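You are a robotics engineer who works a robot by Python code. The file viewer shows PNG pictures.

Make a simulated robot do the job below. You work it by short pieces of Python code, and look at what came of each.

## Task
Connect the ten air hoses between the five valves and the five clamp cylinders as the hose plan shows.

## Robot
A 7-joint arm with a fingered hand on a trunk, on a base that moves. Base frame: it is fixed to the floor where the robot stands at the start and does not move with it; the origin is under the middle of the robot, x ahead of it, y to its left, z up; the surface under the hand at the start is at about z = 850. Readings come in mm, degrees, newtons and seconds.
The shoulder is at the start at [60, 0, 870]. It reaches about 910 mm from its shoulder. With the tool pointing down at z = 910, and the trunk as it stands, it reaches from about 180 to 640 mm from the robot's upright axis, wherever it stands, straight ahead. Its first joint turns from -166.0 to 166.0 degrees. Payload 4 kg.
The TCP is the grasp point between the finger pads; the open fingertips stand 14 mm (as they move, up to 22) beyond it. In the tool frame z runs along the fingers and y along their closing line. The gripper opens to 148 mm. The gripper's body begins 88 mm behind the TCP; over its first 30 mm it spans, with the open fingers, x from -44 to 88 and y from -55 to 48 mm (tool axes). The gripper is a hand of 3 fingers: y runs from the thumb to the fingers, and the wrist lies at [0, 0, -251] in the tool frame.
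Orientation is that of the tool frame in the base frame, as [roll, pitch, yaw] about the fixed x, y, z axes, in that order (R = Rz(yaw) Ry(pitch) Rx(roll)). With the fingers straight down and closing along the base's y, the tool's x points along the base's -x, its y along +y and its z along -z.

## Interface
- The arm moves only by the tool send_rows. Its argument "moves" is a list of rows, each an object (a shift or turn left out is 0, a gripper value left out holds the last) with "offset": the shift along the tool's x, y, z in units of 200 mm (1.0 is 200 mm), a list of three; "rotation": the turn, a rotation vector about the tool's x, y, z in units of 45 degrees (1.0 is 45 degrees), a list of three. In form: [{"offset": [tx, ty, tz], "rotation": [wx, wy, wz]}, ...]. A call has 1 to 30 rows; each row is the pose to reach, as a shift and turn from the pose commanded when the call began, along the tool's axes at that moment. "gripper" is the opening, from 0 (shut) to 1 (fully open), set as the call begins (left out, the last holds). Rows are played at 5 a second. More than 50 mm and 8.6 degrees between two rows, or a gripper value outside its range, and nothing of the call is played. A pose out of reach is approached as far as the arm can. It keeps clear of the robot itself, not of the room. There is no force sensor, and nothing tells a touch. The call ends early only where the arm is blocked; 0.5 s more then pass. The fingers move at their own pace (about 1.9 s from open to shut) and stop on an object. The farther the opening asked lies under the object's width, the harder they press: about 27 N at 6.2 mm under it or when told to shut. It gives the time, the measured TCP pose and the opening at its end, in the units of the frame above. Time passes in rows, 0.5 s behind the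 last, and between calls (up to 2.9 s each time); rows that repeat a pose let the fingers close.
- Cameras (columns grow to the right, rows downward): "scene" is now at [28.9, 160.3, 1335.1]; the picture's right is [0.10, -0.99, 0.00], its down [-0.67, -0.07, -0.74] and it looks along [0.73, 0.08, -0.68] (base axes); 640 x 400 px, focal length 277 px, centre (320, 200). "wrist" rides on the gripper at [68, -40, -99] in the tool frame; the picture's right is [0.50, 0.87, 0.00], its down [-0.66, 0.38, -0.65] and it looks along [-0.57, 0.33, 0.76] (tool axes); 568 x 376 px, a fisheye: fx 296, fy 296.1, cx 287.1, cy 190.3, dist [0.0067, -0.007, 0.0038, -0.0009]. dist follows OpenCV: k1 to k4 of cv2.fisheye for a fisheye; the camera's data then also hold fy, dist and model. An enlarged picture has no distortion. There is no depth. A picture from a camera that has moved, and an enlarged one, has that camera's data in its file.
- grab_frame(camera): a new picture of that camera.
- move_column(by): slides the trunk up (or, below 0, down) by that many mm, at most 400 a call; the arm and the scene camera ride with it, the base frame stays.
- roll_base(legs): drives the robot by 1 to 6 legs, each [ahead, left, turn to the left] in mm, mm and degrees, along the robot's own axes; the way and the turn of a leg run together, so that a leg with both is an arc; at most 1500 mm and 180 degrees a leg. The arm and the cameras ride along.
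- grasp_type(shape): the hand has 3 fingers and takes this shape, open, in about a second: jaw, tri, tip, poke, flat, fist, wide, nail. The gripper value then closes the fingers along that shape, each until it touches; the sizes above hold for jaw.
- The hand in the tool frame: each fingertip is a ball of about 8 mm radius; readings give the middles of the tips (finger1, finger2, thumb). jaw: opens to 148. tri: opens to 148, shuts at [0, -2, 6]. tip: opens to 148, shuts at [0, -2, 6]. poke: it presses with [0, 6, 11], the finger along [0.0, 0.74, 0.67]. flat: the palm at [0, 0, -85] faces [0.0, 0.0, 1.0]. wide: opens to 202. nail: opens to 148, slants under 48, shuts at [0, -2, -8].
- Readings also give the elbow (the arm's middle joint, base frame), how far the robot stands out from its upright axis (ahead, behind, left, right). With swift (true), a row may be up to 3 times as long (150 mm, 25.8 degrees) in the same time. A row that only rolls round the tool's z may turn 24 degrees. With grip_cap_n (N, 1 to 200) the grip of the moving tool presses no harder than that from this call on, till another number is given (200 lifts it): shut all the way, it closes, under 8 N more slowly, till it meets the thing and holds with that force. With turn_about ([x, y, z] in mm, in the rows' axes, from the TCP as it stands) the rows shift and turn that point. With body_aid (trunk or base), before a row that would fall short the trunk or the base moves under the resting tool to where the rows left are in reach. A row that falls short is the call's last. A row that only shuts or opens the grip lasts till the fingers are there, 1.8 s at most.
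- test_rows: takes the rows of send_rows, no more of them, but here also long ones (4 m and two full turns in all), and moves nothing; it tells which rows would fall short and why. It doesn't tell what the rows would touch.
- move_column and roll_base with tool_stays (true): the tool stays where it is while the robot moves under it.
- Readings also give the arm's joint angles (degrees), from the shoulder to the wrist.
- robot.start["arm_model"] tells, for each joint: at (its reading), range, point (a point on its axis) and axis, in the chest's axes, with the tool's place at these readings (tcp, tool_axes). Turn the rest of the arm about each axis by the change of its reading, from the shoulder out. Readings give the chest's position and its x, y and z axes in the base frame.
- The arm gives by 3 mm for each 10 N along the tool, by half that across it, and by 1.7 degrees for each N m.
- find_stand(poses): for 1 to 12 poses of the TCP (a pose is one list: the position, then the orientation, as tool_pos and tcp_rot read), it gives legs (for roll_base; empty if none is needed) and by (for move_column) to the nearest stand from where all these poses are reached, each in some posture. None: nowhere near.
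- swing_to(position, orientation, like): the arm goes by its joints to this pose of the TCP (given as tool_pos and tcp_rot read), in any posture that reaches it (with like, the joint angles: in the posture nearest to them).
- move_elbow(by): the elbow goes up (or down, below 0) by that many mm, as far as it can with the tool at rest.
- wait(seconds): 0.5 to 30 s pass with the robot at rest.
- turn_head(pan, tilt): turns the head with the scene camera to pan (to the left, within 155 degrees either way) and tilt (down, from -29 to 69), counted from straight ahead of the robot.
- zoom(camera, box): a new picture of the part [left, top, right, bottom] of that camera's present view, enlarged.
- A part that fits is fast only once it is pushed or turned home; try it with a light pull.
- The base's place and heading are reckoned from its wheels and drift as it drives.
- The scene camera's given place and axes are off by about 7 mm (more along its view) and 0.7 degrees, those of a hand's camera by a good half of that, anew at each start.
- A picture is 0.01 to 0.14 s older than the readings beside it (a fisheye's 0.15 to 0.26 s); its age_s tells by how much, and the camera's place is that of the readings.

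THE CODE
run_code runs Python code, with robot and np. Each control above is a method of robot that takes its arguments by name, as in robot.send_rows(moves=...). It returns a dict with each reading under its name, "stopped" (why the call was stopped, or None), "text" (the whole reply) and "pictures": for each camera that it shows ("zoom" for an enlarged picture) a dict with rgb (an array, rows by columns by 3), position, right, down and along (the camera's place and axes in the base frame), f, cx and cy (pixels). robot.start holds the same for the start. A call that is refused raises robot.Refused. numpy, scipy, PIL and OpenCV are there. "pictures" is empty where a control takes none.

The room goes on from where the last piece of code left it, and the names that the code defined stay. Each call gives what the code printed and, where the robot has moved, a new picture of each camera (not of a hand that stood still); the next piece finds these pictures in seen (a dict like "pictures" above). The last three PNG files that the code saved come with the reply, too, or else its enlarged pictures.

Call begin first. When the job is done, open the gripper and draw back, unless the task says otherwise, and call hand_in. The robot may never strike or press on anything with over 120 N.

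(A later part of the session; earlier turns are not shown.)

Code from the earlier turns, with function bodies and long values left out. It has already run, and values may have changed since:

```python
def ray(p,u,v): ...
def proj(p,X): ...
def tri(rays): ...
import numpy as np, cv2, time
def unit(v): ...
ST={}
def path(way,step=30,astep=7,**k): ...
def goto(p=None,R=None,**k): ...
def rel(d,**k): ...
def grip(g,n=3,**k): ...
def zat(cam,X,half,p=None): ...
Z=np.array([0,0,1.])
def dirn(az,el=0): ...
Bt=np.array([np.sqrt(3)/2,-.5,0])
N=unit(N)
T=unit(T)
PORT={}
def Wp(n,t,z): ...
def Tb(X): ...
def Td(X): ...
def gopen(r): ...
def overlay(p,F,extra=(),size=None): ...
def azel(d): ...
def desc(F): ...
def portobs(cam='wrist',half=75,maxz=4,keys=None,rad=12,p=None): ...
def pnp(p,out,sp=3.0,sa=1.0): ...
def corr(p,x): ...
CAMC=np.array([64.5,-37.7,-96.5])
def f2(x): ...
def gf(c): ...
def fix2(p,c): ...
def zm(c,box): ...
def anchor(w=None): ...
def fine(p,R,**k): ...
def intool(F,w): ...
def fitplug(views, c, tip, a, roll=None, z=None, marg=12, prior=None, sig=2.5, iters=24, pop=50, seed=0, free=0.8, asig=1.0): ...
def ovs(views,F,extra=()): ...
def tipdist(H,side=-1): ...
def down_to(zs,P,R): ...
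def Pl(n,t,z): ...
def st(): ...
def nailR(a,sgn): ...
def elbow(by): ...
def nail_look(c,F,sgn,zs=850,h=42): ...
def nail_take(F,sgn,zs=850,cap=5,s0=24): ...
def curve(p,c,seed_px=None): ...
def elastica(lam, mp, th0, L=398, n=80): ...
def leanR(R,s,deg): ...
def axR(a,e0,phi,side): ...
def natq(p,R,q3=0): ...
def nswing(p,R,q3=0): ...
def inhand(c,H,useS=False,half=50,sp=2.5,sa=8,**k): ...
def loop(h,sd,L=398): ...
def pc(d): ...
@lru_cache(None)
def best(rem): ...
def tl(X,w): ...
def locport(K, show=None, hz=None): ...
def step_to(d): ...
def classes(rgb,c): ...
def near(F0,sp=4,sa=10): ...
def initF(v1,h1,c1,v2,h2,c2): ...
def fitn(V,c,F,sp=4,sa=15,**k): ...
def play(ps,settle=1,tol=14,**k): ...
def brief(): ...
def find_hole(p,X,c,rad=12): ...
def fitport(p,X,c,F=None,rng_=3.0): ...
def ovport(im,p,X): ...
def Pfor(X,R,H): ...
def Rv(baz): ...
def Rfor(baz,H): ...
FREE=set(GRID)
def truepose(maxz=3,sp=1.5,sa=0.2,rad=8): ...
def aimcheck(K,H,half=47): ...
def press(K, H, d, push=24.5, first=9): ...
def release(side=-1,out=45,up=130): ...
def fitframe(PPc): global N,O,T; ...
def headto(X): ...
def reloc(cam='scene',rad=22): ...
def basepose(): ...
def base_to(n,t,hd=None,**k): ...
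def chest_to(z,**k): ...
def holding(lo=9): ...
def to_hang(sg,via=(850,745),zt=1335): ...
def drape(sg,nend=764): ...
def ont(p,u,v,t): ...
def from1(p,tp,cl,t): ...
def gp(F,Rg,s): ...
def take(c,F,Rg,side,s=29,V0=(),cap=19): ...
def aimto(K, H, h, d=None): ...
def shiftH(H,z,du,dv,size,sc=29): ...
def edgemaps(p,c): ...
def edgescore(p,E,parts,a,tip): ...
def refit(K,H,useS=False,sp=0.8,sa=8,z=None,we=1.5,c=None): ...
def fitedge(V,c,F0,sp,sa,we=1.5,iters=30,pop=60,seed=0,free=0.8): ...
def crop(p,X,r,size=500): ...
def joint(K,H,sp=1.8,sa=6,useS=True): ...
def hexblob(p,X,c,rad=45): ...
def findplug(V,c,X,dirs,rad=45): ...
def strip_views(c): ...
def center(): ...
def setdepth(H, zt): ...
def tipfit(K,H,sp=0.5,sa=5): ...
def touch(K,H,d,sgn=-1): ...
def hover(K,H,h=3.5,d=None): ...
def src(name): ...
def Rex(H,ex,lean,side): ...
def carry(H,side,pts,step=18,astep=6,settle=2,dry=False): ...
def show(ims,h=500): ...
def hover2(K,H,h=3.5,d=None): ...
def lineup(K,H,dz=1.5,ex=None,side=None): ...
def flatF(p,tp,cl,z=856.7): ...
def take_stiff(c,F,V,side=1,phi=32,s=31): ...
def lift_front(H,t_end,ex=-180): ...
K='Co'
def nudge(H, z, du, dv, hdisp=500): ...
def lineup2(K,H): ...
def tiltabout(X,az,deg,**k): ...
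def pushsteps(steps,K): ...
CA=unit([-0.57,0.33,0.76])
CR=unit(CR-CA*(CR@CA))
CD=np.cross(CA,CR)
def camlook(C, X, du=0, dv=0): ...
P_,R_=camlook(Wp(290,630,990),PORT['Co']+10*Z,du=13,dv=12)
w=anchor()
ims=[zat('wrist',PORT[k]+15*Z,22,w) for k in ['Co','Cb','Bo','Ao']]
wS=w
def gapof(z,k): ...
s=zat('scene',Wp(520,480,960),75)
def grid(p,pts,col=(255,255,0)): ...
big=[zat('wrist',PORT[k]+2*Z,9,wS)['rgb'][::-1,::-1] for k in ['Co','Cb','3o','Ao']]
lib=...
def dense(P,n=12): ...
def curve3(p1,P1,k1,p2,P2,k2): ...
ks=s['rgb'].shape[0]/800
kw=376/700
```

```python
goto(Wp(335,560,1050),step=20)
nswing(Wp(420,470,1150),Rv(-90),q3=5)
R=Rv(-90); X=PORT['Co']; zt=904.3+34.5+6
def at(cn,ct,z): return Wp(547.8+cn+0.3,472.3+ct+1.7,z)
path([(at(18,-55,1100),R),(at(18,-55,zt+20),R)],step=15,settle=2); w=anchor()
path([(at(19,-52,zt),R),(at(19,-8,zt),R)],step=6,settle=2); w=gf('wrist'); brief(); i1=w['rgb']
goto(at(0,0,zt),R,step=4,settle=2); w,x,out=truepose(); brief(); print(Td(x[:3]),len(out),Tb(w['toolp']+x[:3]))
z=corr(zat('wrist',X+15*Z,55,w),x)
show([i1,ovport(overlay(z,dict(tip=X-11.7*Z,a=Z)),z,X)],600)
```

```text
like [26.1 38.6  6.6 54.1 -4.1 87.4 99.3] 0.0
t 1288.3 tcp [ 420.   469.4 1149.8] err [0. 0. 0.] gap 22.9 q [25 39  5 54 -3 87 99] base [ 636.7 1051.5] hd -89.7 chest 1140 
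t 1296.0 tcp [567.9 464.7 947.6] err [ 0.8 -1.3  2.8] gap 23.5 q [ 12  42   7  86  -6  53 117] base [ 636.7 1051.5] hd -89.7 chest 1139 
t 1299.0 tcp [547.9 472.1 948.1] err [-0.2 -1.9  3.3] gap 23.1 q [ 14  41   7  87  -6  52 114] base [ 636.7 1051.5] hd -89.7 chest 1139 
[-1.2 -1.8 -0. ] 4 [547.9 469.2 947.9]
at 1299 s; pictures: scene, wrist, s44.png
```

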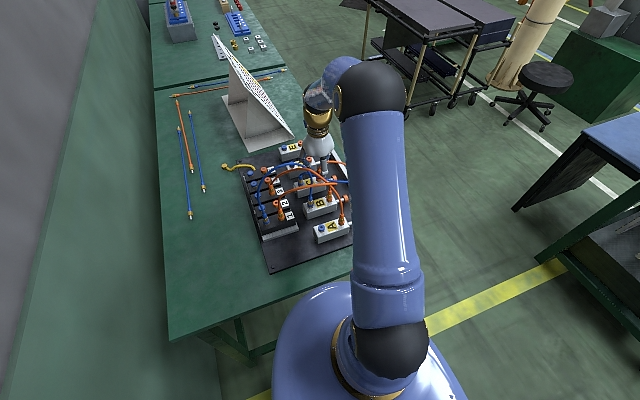

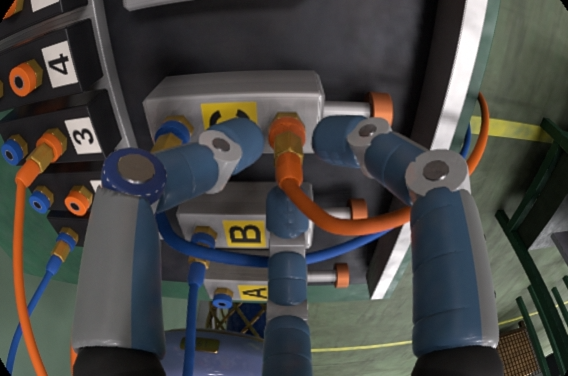

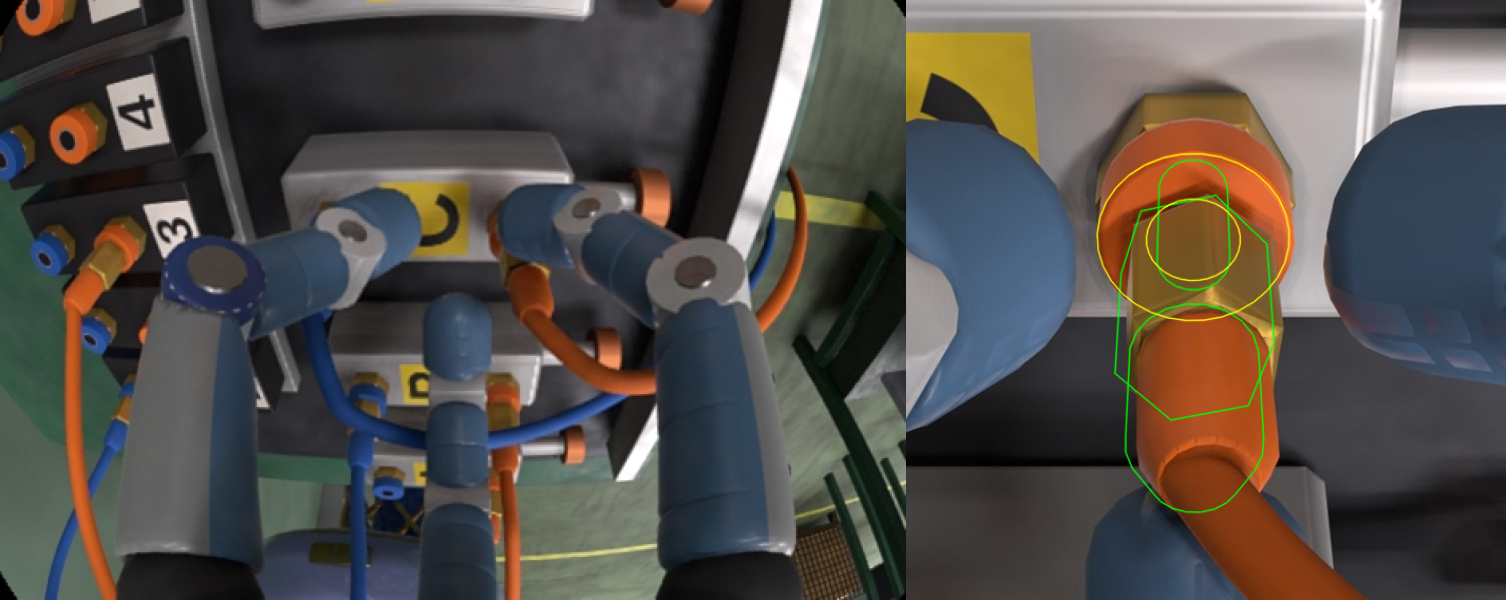

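```python
rel(-0.9*N+3.1*T-3.1*Z,step=2,settle=2); w,x,out=truepose(); print(Tb(w['toolp']+x[:3]))
grip(0,6,grip_cap_n=8); grip(0,5,grip_cap_n=30); w=st(); print(ST['r']['fingertips'])
i0=zat('wrist',PORT[K]+12*Z,47,w)['rgb']
Pn=ST['cp'].copy(); zb=w['toolp'][2]; ims=[i0]
for dp in (5,9,13,16,19):
    goto(Pn-dp*Z,step=2.5,settle=2,tol=25); w=gf('wrist'); mv=zb-w['toolp'][2]
    print(dp,'moved %.1f'%mv,'force ~%.0f'%((dp-mv)*3.3),ST['r']['finger_gap'],ST['r']['fingertips']); ims.append(zat('wrist',PORT[K]+12*Z,47,w)['rgb'])
    if mv>3.6: break
goto(Pn-mv*Z+1*Z,step=3,settle=2,tol=25)
show(ims)
```

```text
[548.1 472.4 945.1]
gap 2.7 r [11.9 10.5  9.4] z [7.6 6.  5.9] tcp [548.6 474.1 946.4] err [ 1.4 -3.   4.7]
[[9.8, 6.8, 7.6], [-9.0, 5.5, 6.0], [-0.2, -9.4, 5.9]]
5 moved 0.9 force ~14 3.1 [[9.8, 6.8, 7.6], [-8.6, 5.3, 6.2], [-0.2, -9.4, 5.9]]
9 moved 5.0 force ~13 3.4 [[9.8, 6.8, 7.6], [-8.6, 5.3, 6.2], [-0.2, -9.4, 5.9]]
at 1308 s; pictures: scene, wrist, s45.png
```

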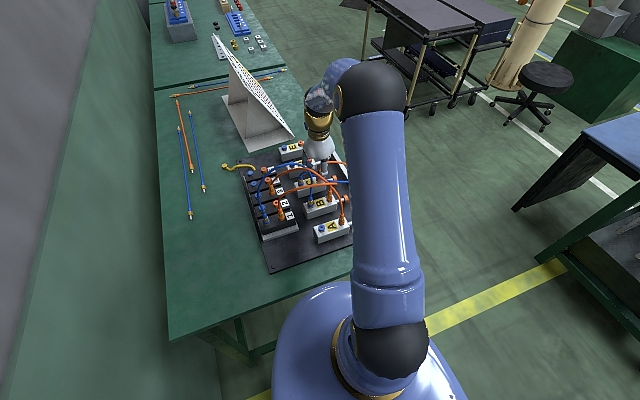

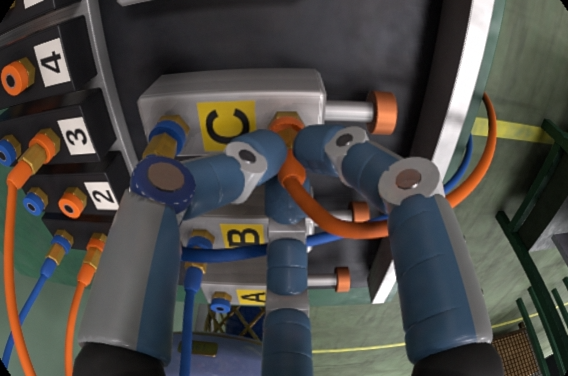

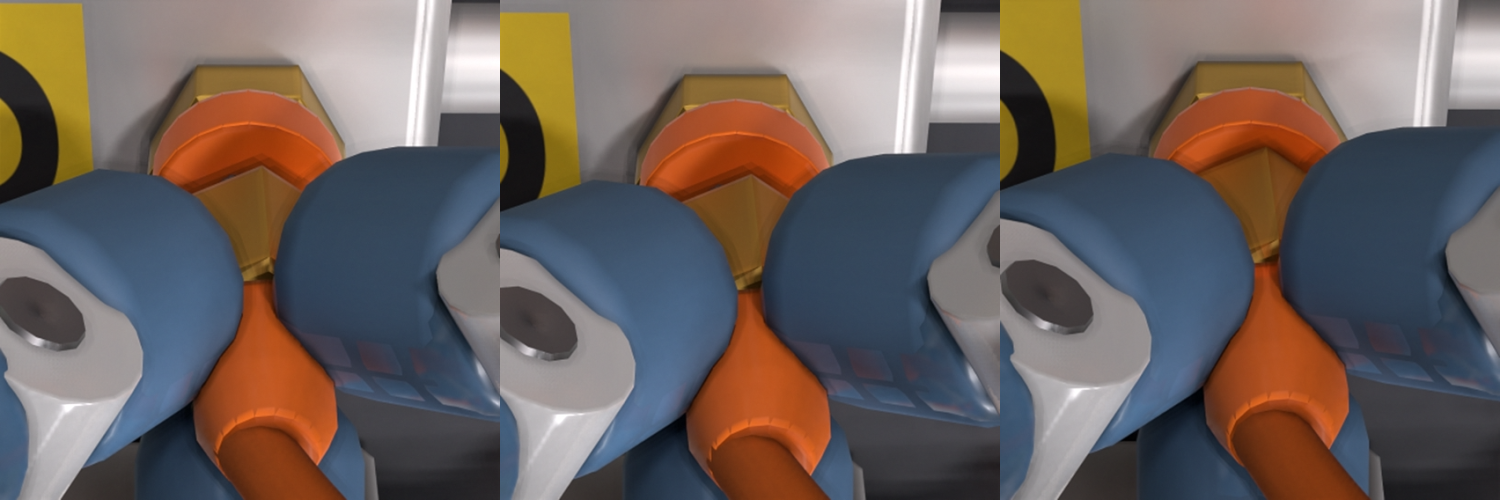

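```python
ims=[]
for dp in (10,14,5,0,-2):
    goto(Pn-dp*Z,step=2.5,settle=2,tol=25); w=gf('wrist'); mv=zb-w['toolp'][2]
    print(dp,'moved %.1f'%mv,'force ~%.0f'%((dp-mv)*3.3),ST['r']['finger_gap'],ST['r']['fingertips']); ims.append(zat('wrist',PORT[K]+12*Z,47,w)['rgb'])
goto(Pn-7*Z,step=2.5,settle=2,tol=25)
show(ims)
```

```text
10 moved 5.9 force ~14 3.6 [[9.8, 6.8, 7.6], [-9.6, 5.4, 4.6], [-0.2, -9.4, 5.9]]
14 moved 6.1 force ~26 3.9 [[9.8, 6.8, 7.6], [-9.6, 5.4, 4.6], [-0.2, -9.4, 5.9]]
5 moved 4.9 force ~0 3.8 [[9.8, 6.8, 7.6], [-9.6, 5.4, 4.6], [-0.2, -9.4, 5.9]]
0 moved 5.3 force ~-17 3.7 [[9.8, 6.8, 7.6], [-9.6, 5.4, 4.6], [-0.2, -9.4, 5.9]]
-2 moved 5.1 force ~-23 3.7 [[9.8, 6.8, 7.6], [-9.4, 4.7, 5.5], [-0.2, -9.4, 5.9]]
at 1314 s; pictures: scene, wrist, s46.png
```

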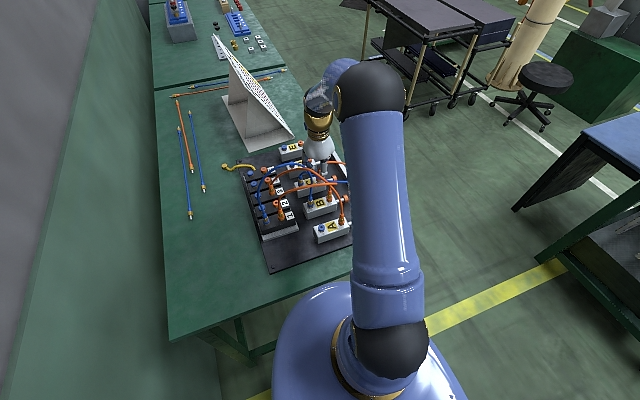

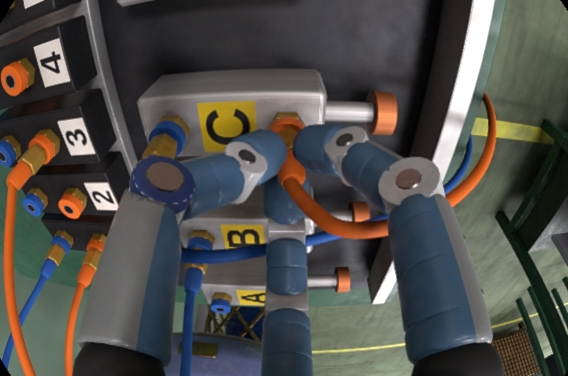

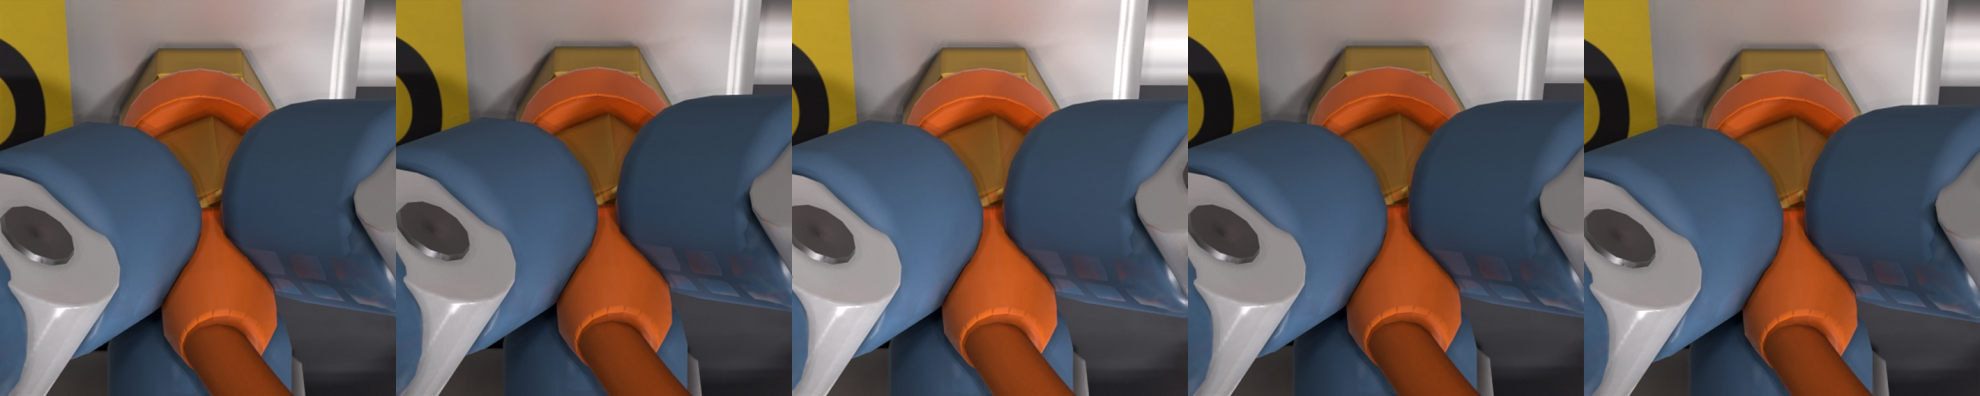

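```python
FREE.discard('Co')
lib=r'''
def firm(K,depth=14.5,s=34.5,pull=5.5,top=11):
    # open fingers stand round a plug in port K: centre, grip, push home, pull, push again
    w,x,out=truepose(); tgt=PORT[K]+(s+6-depth)*Z; e=tgt-(w['toolp']+x[:3]); print('centre by',Td(e),'ports',len(out))
    if np.linalg.norm(e)>9: raise RuntimeError('far off')
    rel(e,step=2,settle=2); i00=zat('wrist',PORT[K]+12*Z,47)['rgb']
    grip(0,6,grip_cap_n=8); grip(0,5,grip_cap_n=30); w=gf('wrist'); ims=[i00,zat('wrist',PORT[K]+12*Z,47,w)['rgb']]
    Pn=ST['cp'].copy(); zb=w['toolp'][2]; mv=0
    def go(dp):
        goto(Pn-dp*Z,step=2.5,settle=2,tol=25); w=gf('wrist'); mv=zb-w['toolp'][2]
        print('  %.1f moved %.1f force ~%.0f'%(dp,mv,(dp-mv)*3.3),ST['r']['finger_gap']); return mv,w
    mv,w=go(6); mv,w=go(top)
    if top-mv<8: mv,w=go(mv+9.5)
    ims.append(zat('wrist',PORT[K]+12*Z,47,w)['rgb']); m0=mv-0.8
    goto(Pn-m0*Z,step=3,settle=0,tol=25); mv,w=go(m0-pull); ims.append(zat('wrist',PORT[K]+12*Z,47,w)['rgb'])
    go(m0+5); goto(Pn-m0*Z,step=3,settle=1,tol=25)
    return ims
'''
open('lib24.py','a').write(lib); exec(lib)
grip(gopen(20),5,grip_cap_n=8); p=ST['cp']+4*Z
path([(p,R),(p+19*N-8*T,R),(p+19*N-52*T,R),(p+25*N-55*T+100*Z,R)],step=6,settle=1); anchor()
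K='Cb'; R=Rv(-70); X=PORT[K]
path([(X+125*Z+1.7*T+6*N-8*T,R),(X+55*Z+1.7*T+4*N,R),(X+27*Z+1.7*T,R)],step=8,settle=2); w=gf('wrist'); brief()
show([w,zat('wrist',X+15*Z,55,w)],600)
```

```text
t 1326.9 tcp [606.8 477.1 942.7] err [-3.   3.1 -0.3] gap 25.2 q [ 11  40  11  90 -10  50 104] base [ 636.7 1051.5] hd -89.7 chest 1140
at 1327 s; pictures: scene, wrist, s47.png
```

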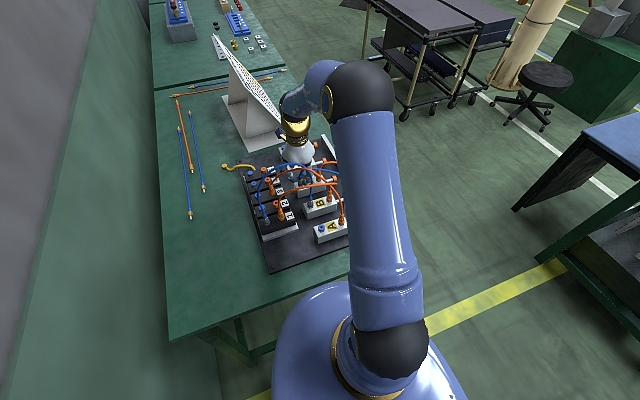

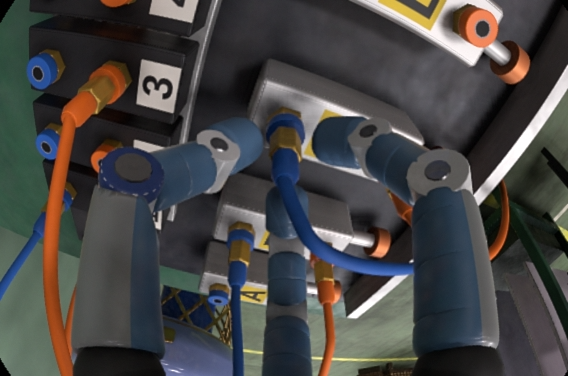

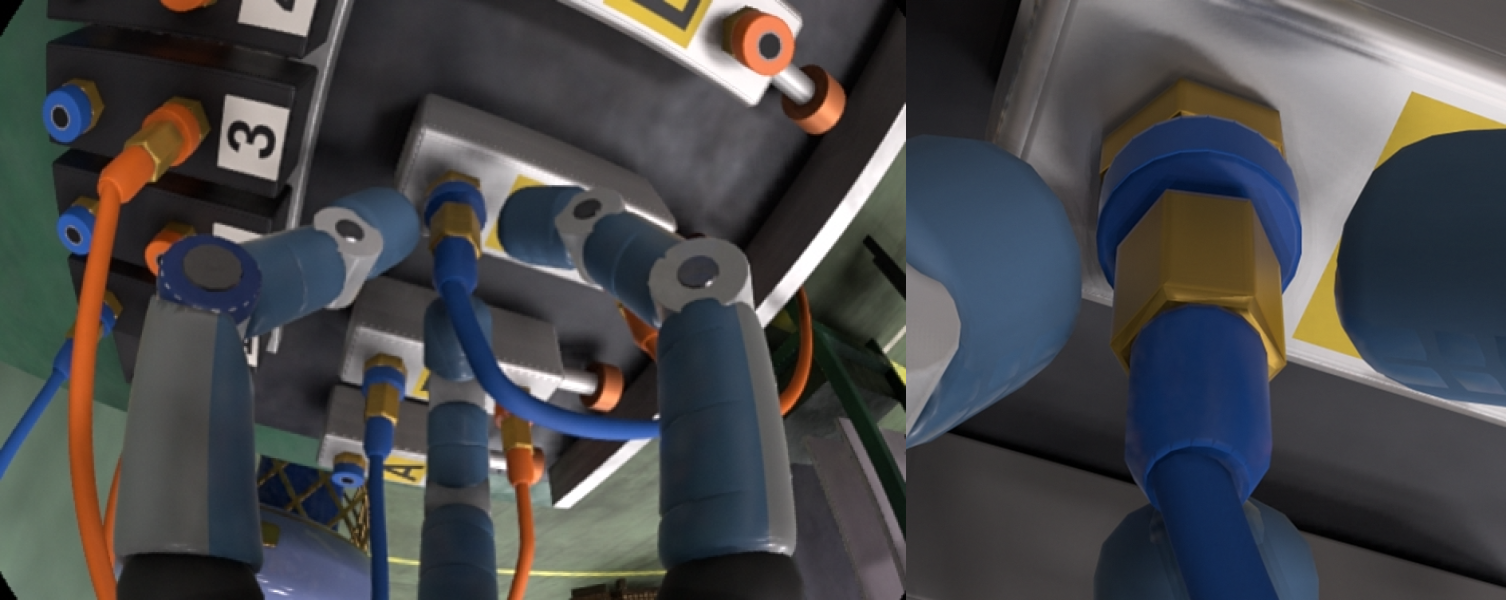

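```python
ims=firm('Cb',depth=13.7)
show(ims)
grip(gopen(20),5,grip_cap_n=8); rel([0,0,60],step=8); rel(100*Z-20*T,step=15)
```

```text
centre by [ 0.3 -1.   0. ] ports 3
  6.0 moved -0.1 force ~20 7.9
  11.0 moved 2.2 force ~29 8.4
  -4.1 moved -0.6 force ~-12 7.7
  6.4 moved 0.8 force ~18 8.3
at 1343 s; pictures: scene, wrist, s48.png
```

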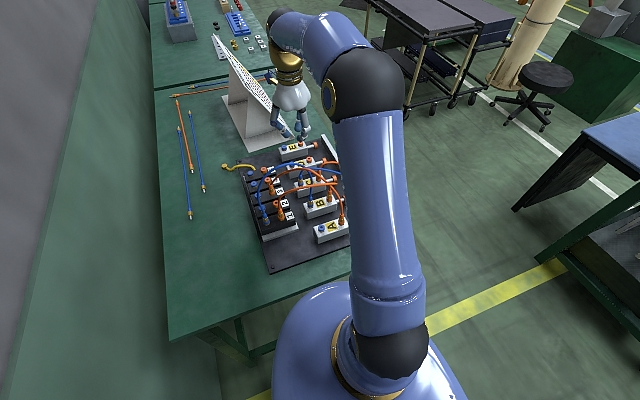

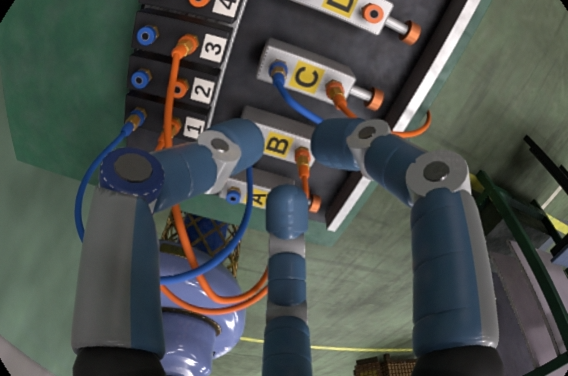

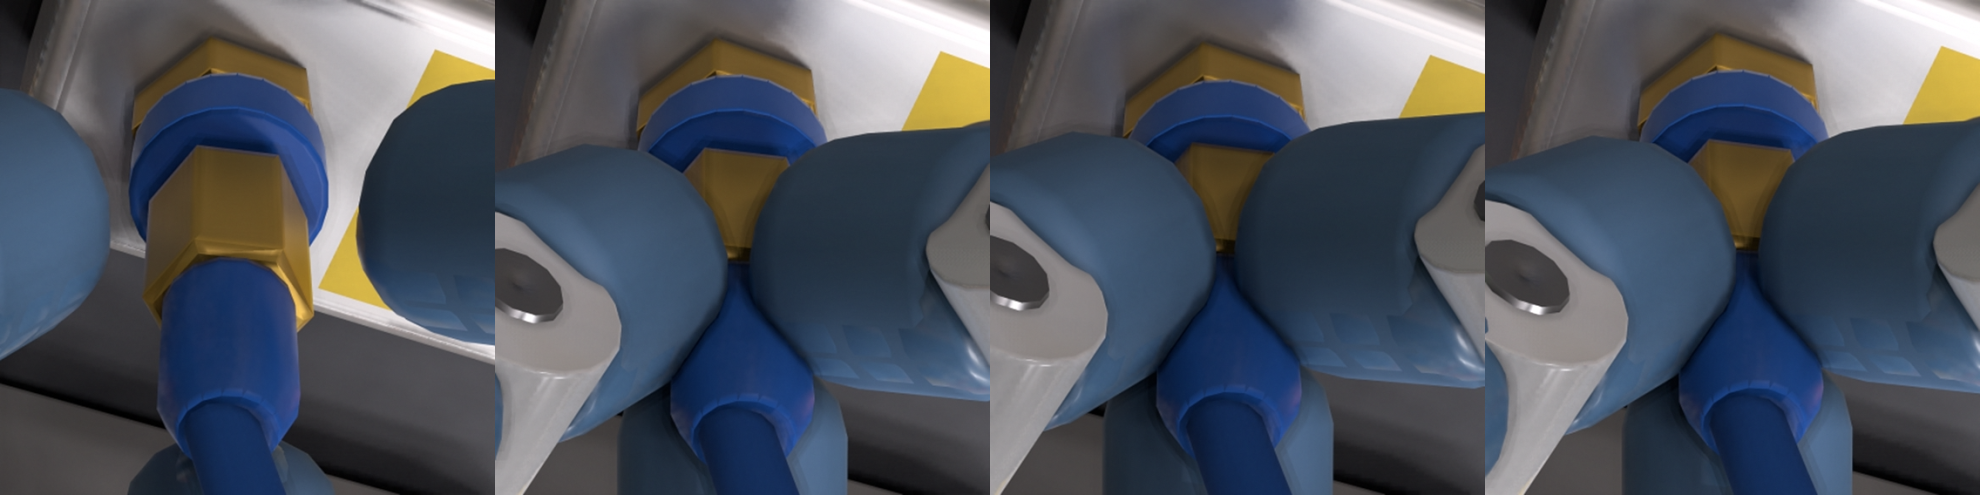

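```python
lib=r'''
def gaps(w,keys,half=14):
    ims=[]
    for k in keys:
        z=zat('wrist',PORT[k]+3*Z,half,w); im=crop(z,PORT[k]+3*Z,int(20*z['f']/np.linalg.norm(PORT[k]-z['position'])),400)['rgb'][::-1,::-1].copy()
        cv2.putText(im,k,(8,36),0,1.2,(255,255,0),2); ims.append(im)
    return ims
'''
open('lib24.py','a').write(lib); exec(lib); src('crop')
path([(Wp(540,450,1180),None),(Wp(340,560,1150),None)])
nswing(P_+100*Z-30*N,R_,q3=15)
P2,R2=camlook(Wp(285,640,965),PORT['Co']+10*Z,du=11,dv=12)
goto(P2,R2,settle=2); w=anchor(); im=gaps(w,['Co','Cb','3o'])
P3,R3=camlook(Wp(300,735,965),PORT['Bo']+10*Z,du=11,dv=12)
goto(P3,R3,settle=2); w3=anchor(); im+=gaps(w3,['Bo','Bb'])
show(im); show([w,w3])
```

```text
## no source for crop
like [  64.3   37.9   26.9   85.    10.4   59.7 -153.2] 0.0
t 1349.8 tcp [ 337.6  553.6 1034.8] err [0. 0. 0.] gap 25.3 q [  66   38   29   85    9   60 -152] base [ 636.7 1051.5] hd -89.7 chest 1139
at 1353 s; pictures: scene, wrist, s49.png, s50.png
```

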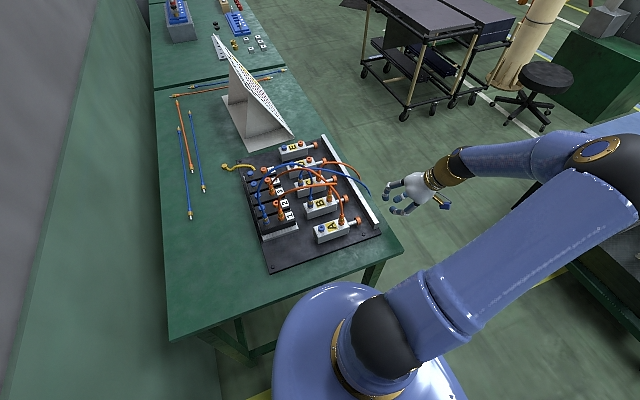

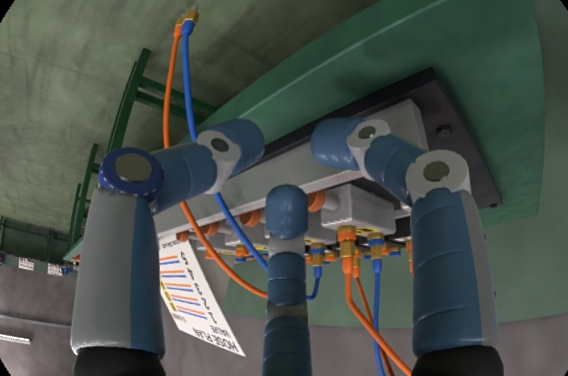

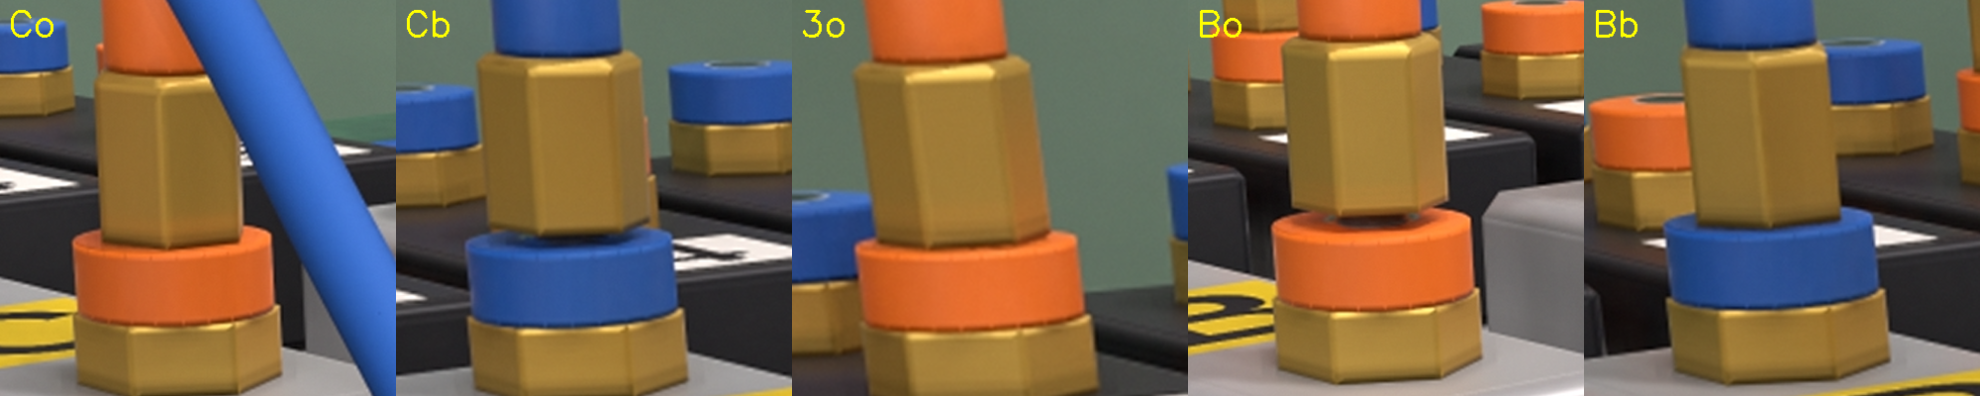

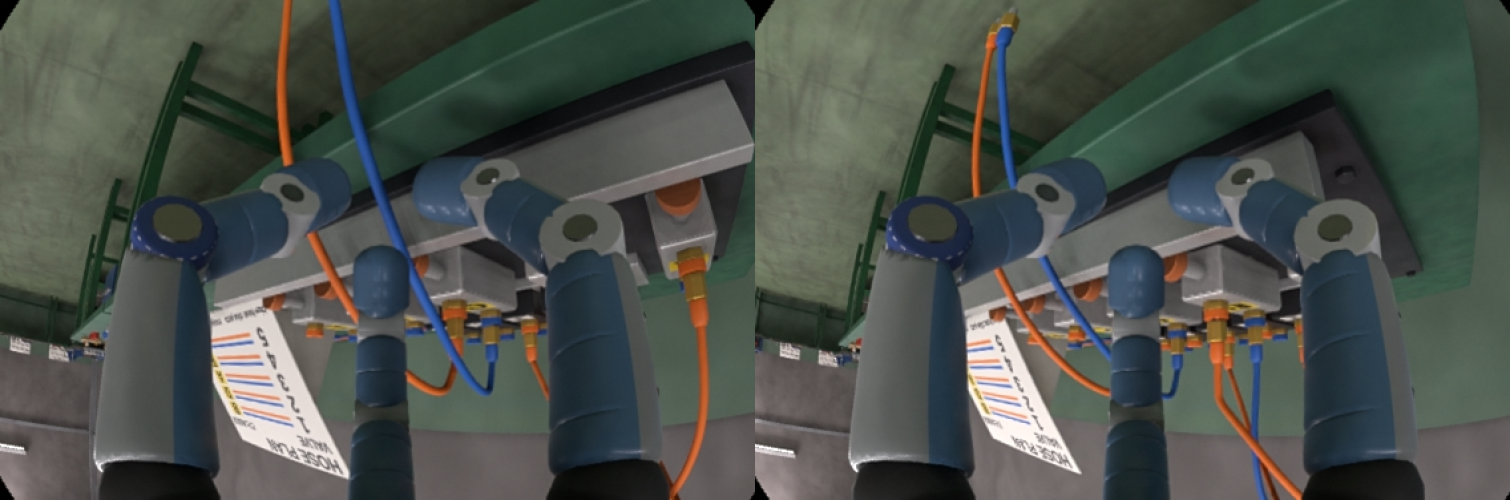

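```python
goto(Wp(335,620,1050),step=20)
K='Cb'; R=Rv(-70); X=PORT[K]
nswing(Wp(440,480,1150),R,q3=5)
goto(X+210*Z-15*T,R); anchor()
path([(X+125*Z+1.7*T+6*N-8*T,R),(X+55*Z+1.7*T+4*N,R),(X+27*Z+1.7*T,R)],step=8,settle=2)
w,x,out=truepose(); e=X+(34.5+6-13.7)*Z-(w['toolp']+x[:3]); print(Td(e)); rel(e,step=2,settle=2)
grip(0,6,grip_cap_n=8); grip(0,5,grip_cap_n=30); w=gf('wrist')
Pn=ST['cp'].copy(); zb=w['toolp'][2]; ims=[zat('wrist',X+6*Z,25,w)['rgb']]
for dp in (-4,-7.5,0,8,15,0,-7.5,0):
    goto(Pn-dp*Z,step=2.5,settle=2,tol=25); w=gf('wrist'); mv=zb-w['toolp'][2]
    print(dp,'moved %.1f'%mv,'force ~%.0f'%((dp-mv)*3.3),ST['r']['finger_gap']); ims.append(zat('wrist',X+6*Z,25,w)['rgb'])
show(ims[:5]); show(ims[4:])
```

```text
like [26.8 35.  10.1 60.8 -5.8 84.7 82. ] 0.0
t 1358.7 tcp [ 438.9  478.8 1150.8] err [0. 0. 0.] gap 25.3 q [26 35  8 61 -4 85 81] base [ 636.7 1051.5] hd -89.7 chest 1139 
[ 1.5 -0.9  1.7]
-4 moved -6.3 force ~8 10.3
-7.5 moved -9.8 force ~7 10.3
0 moved -3.8 force ~12 10.4
8 moved 2.7 force ~17 10.5
15 moved 3.3 force ~39 11.0
0 moved 0.8 force ~-3 10.6
-7.5 moved -8.6 force ~4 10.5
0 moved -4.0 force ~13 10.5
at 1381 s; pictures: scene, wrist, s51.png, s52.png
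```

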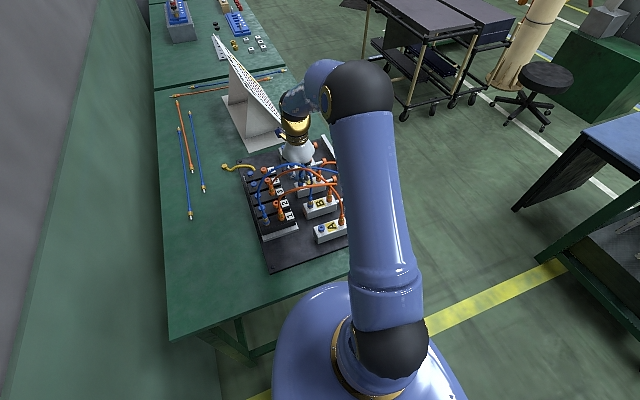

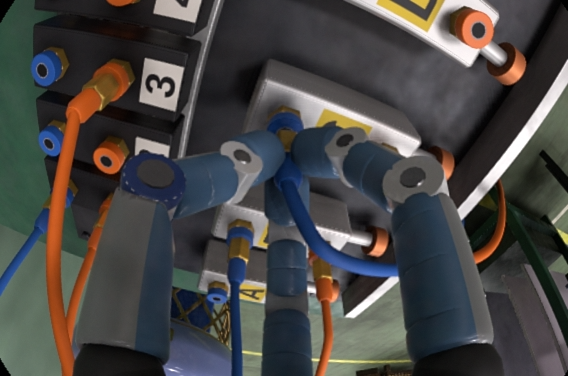

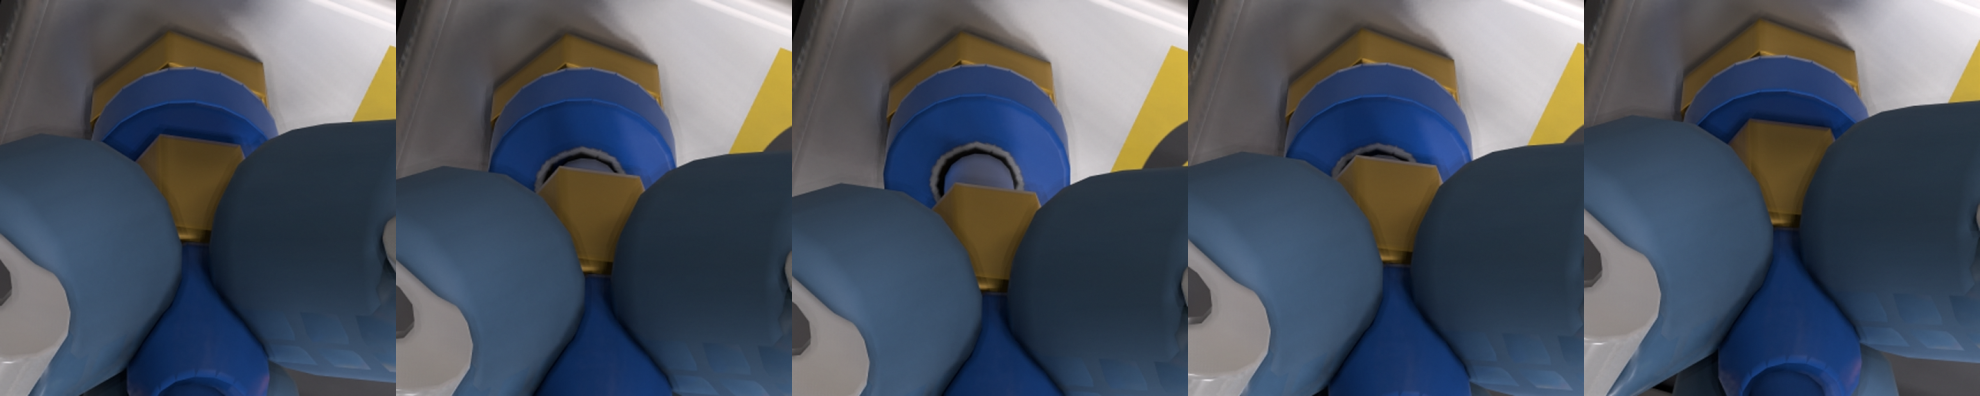

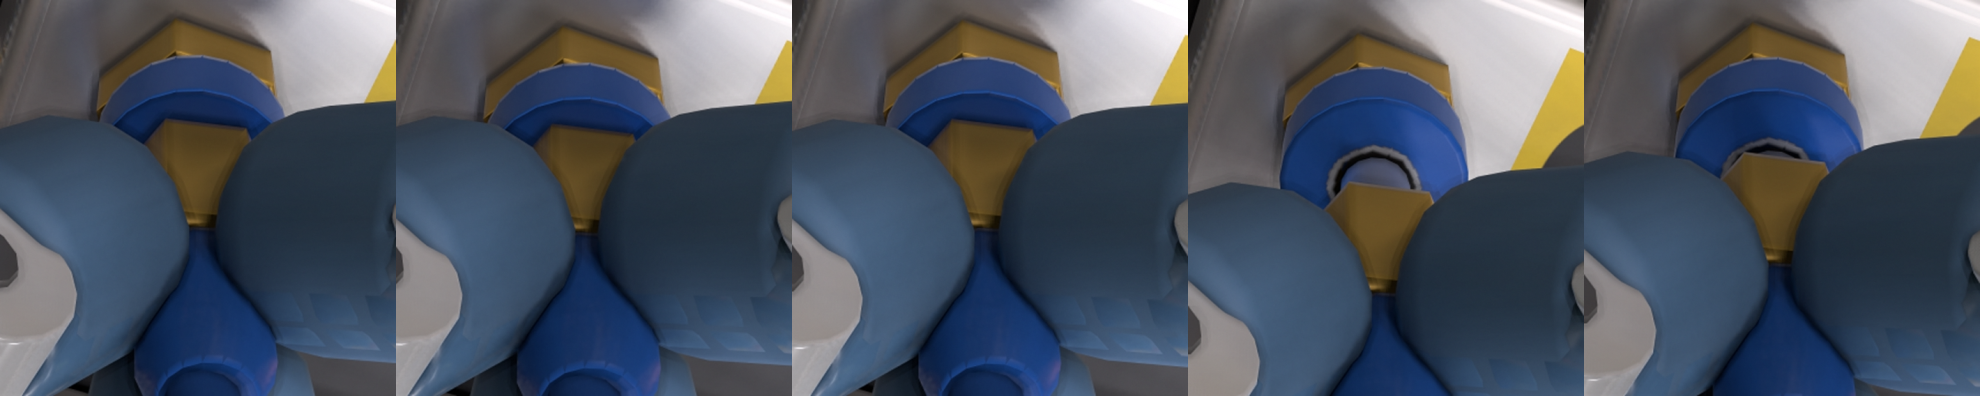

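```python
lib=r'''
def hexgap(K,w=None):
    z=zat('wrist',PORT[K]+6*Z,25,w); L=classes(z['rgb'],K[1]); u,v=proj(z,PORT[K]); vals=[]
    for du in range(-10,50,6):
        cc=int(u+du); col=L[2][:,cc]>0; br=L[1][:,cc]>0
        r1=next((i for i in range(len(col)-8) if col[i:i+8].all()),None)
        if r1 is None: continue
        r2=next((i for i in range(r1+30,len(br)-8) if br[i:i+8].all()),None)
        if r2: vals.append(r2-r1)
    return (np.mean(vals) if vals else np.nan),z
'''
open('lib24.py','a').write(lib); exec(lib)
log=[]
seq=list(np.arange(-5,14.1,1))+list(np.arange(12,-7.1,-1))
for dp in seq:
    goto(Pn-dp*Z,step=2.5,settle=1,tol=25); w=gf('wrist'); mv=zb-w['toolp'][2]; g,_=hexgap(K,w); log.append((dp,mv,g))
    print('%.0f mv %.1f lag %.1f px %.1f'%(dp,mv,dp-mv,g))
```

```text
-5 mv -4.6 lag -0.4 px 138.3
-4 mv -4.6 lag 0.6 px 138.1
-3 mv -4.5 lag 1.5 px 137.7
-2 mv -4.5 lag 2.5 px 137.2
-1 mv -4.3 lag 3.3 px 138.2
0 mv -4.2 lag 4.2 px 138.0
1 mv -4.0 lag 5.0 px 136.8
2 mv -3.5 lag 5.5 px 132.7
3 mv -2.7 lag 5.7 px 130.5
4 mv -2.1 lag 6.1 px 125.1
5 mv -1.8 lag 6.8 px 124.2
6 mv -1.8 lag 7.8 px 122.2
7 mv -0.3 lag 7.3 px 121.7
8 mv -0.1 lag 8.1 px 118.3
9 mv 2.3 lag 6.7 px 103.4
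10 mv 2.9 lag 7.1 px 95.6
11 mv 3.1 lag 7.9 px 92.7
12 mv 3.2 lag 8.8 px 92.9
13 mv 3.1 lag 9.9 px 92.9
14 mv 3.1 lag 10.9 px 92.4
12 mv 3.0 lag 9.0 px 92.5
11 mv 3.5 lag 7.5 px 92.9
10 mv 3.5 lag 6.5 px 92.2
9 mv 3.4 lag 5.6 px 92.3
8 mv 3.1 lag 4.9 px 92.3
7 mv 3.0 lag 4.0 px 91.7
6 mv 2.9 lag 3.1 px 92.0
5 mv 2.2 lag 2.8 px 91.1
4 mv 2.1 lag 1.9 px 91.1
3 mv 1.9 lag 1.1 px 90.9
2 mv 1.9 lag 0.1 px 89.7
1 mv 1.8 lag -0.8 px 89.9
0 mv 1.9 lag -1.9 px 92.2
-1 mv 1.8 lag -2.8 px 92.3
-2 mv 0.5 lag -2.5 px 92.6
-3 mv 0.1 lag -3.1 px 105.2
-4 mv -1.5 lag -2.5 px 110.2
-5 mv -1.7 lag -3.3 px 112.6
-6 mv -5.1 lag -0.9 px 134.6
-7 mv -6.6 lag -0.4 px 144.8
at 1402 s; pictures: scene, wrist, 2263_zoom.png, 2266_zoom.png, 2269_zoom.png
```

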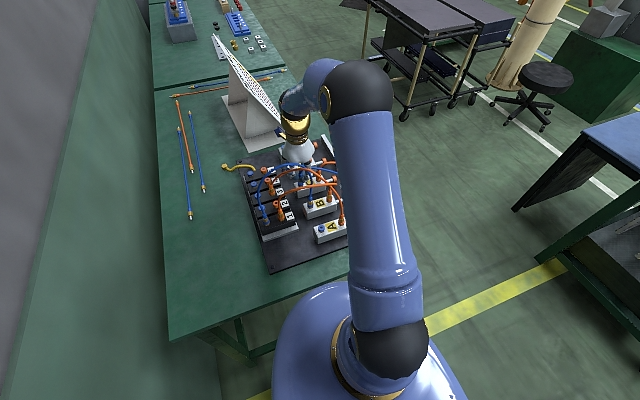

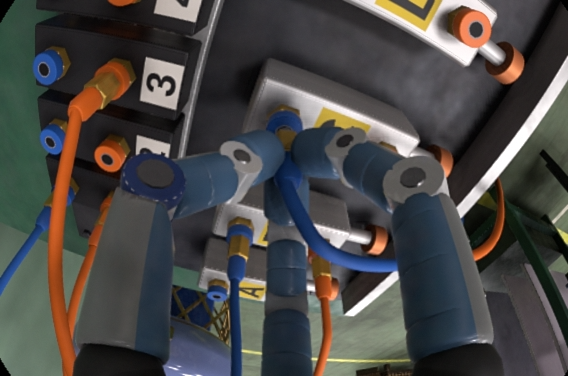

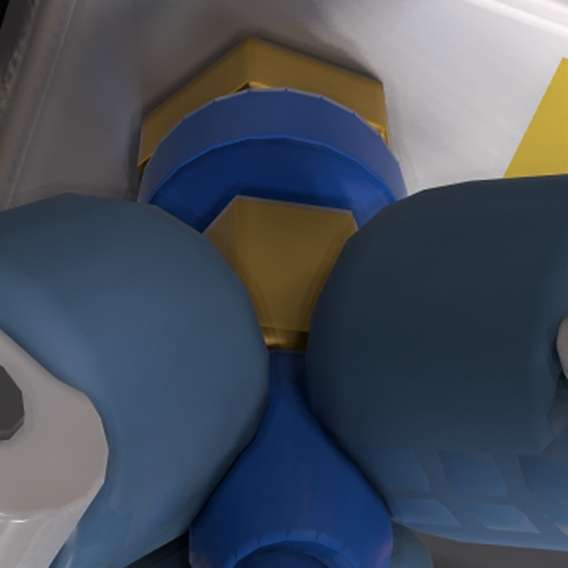

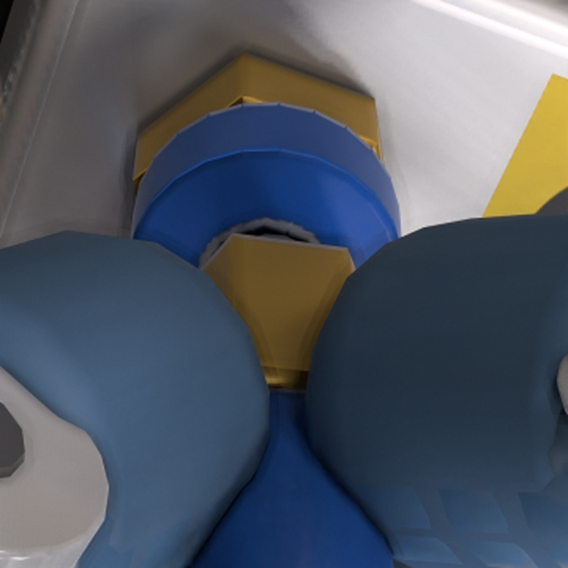

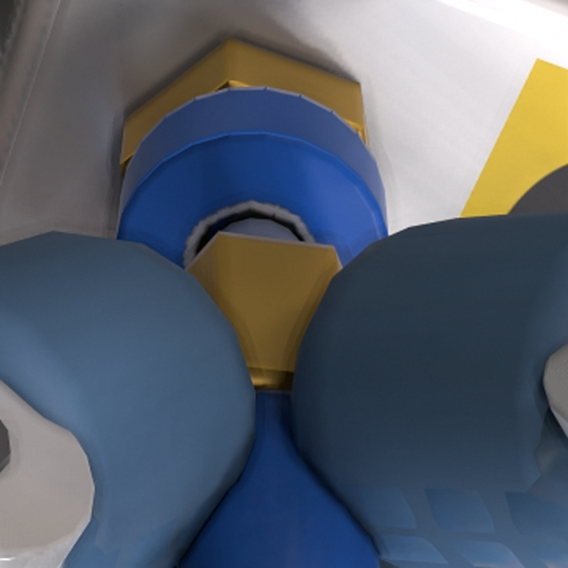

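```python
for dp in [3,9,14,18,21,10,3,0,-1,-2,-3,-4,-5]:
    goto(Pn-dp*Z,step=2.5,settle=1 if dp<20 else 4,tol=25); w=gf('wrist'); mv=zb-w['toolp'][2]; g,_=hexgap(K,w)
    print('%.0f mv %.1f force %.0f px %.1f'%(dp,mv,(dp-mv-2.2)*3.3,g))
    if dp<0 and g>100: break
for dp in [6,11,15,9,5.5]:
    goto(Pn-dp*Z,step=2.5,settle=2,tol=25); w=gf('wrist'); mv=zb-w['toolp'][2]; g,z=hexgap(K,w)
    print('%.0f mv %.1f force %.0f px %.1f'%(dp,mv,(dp-mv-2.2)*3.3,g))
show([z])
```

```text
3 mv -2.4 force 10 px 126.7
9 mv 3.1 force 12 px 97.5
14 mv 3.5 force 27 px 90.5
18 mv 3.2 force 42 px 91.8
21 mv 3.6 force 50 px 91.7
10 mv 2.9 force 16 px 91.8
3 mv 2.4 force -5 px 93.6
0 mv 2.1 force -14 px 93.9
-1 mv 1.7 force -16 px 94.1
-2 mv 0.7 force -16 px 92.7
-3 mv 0.5 force -19 px 101.2
6 mv 1.2 force 8 px 103.8
11 mv 3.1 force 19 px 92.1
15 mv 3.5 force 31 px 92.9
9 mv 3.2 force 12 px 92.5
6 mv 3.0 force 1 px 92.0
at 1416 s; pictures: scene, wrist, s53.png
```

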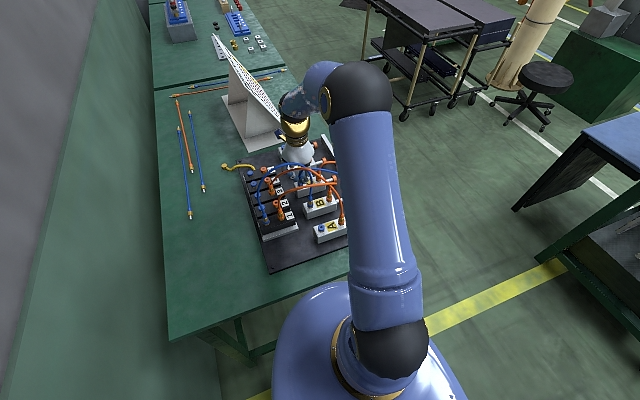

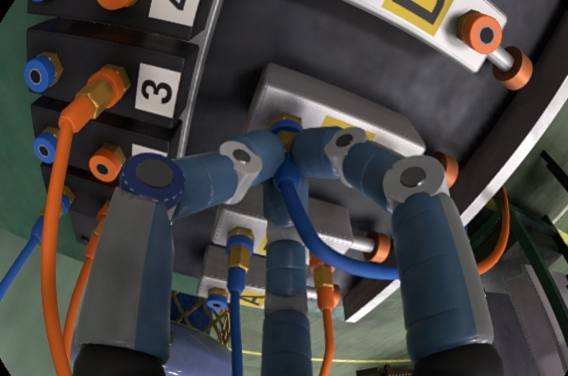

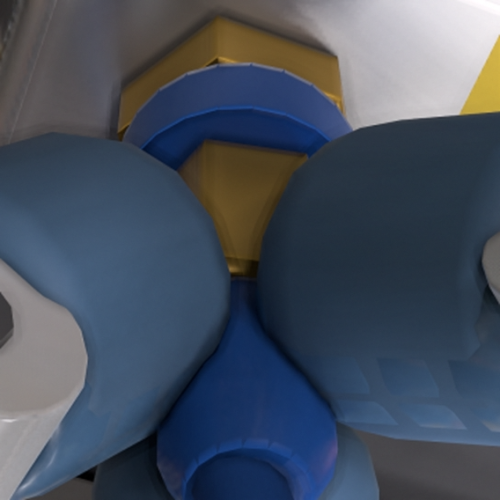

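```python
grip(gopen(20),5,grip_cap_n=8); rel([0,0,60],step=8); rel(100*Z-20*T,step=15); rel(110*Z,step=20); anchor()
goto(Wp(760,600,1230),Rv(-20))
base_to(760,1051); brief()
p=reloc(); brief()
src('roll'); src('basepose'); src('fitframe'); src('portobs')
show([p])
```

```text
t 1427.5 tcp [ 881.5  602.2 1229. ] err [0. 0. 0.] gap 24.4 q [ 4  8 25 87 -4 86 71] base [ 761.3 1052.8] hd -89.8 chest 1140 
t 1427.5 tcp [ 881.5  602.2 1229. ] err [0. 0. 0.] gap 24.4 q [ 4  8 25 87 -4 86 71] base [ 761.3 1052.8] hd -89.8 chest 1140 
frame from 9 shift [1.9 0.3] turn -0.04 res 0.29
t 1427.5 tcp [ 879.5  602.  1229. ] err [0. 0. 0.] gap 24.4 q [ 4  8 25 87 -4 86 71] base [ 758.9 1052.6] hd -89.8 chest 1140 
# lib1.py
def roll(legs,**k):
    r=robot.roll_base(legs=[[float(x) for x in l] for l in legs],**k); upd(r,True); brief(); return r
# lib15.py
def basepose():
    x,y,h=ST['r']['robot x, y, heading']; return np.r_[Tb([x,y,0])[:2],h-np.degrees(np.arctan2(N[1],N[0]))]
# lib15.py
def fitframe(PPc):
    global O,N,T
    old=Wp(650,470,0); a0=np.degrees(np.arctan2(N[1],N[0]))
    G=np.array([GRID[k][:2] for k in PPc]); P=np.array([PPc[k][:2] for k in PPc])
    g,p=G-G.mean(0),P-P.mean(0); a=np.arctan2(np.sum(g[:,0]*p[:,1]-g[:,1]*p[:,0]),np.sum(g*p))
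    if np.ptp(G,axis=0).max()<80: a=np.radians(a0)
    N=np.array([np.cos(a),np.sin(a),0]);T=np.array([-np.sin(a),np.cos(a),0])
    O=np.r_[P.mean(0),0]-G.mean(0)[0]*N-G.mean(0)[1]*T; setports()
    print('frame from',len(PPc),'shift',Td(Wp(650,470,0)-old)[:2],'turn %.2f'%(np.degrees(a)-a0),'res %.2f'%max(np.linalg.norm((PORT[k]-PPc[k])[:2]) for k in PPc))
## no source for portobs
at 1429 s; pictures: scene, wrist, s54.png
```

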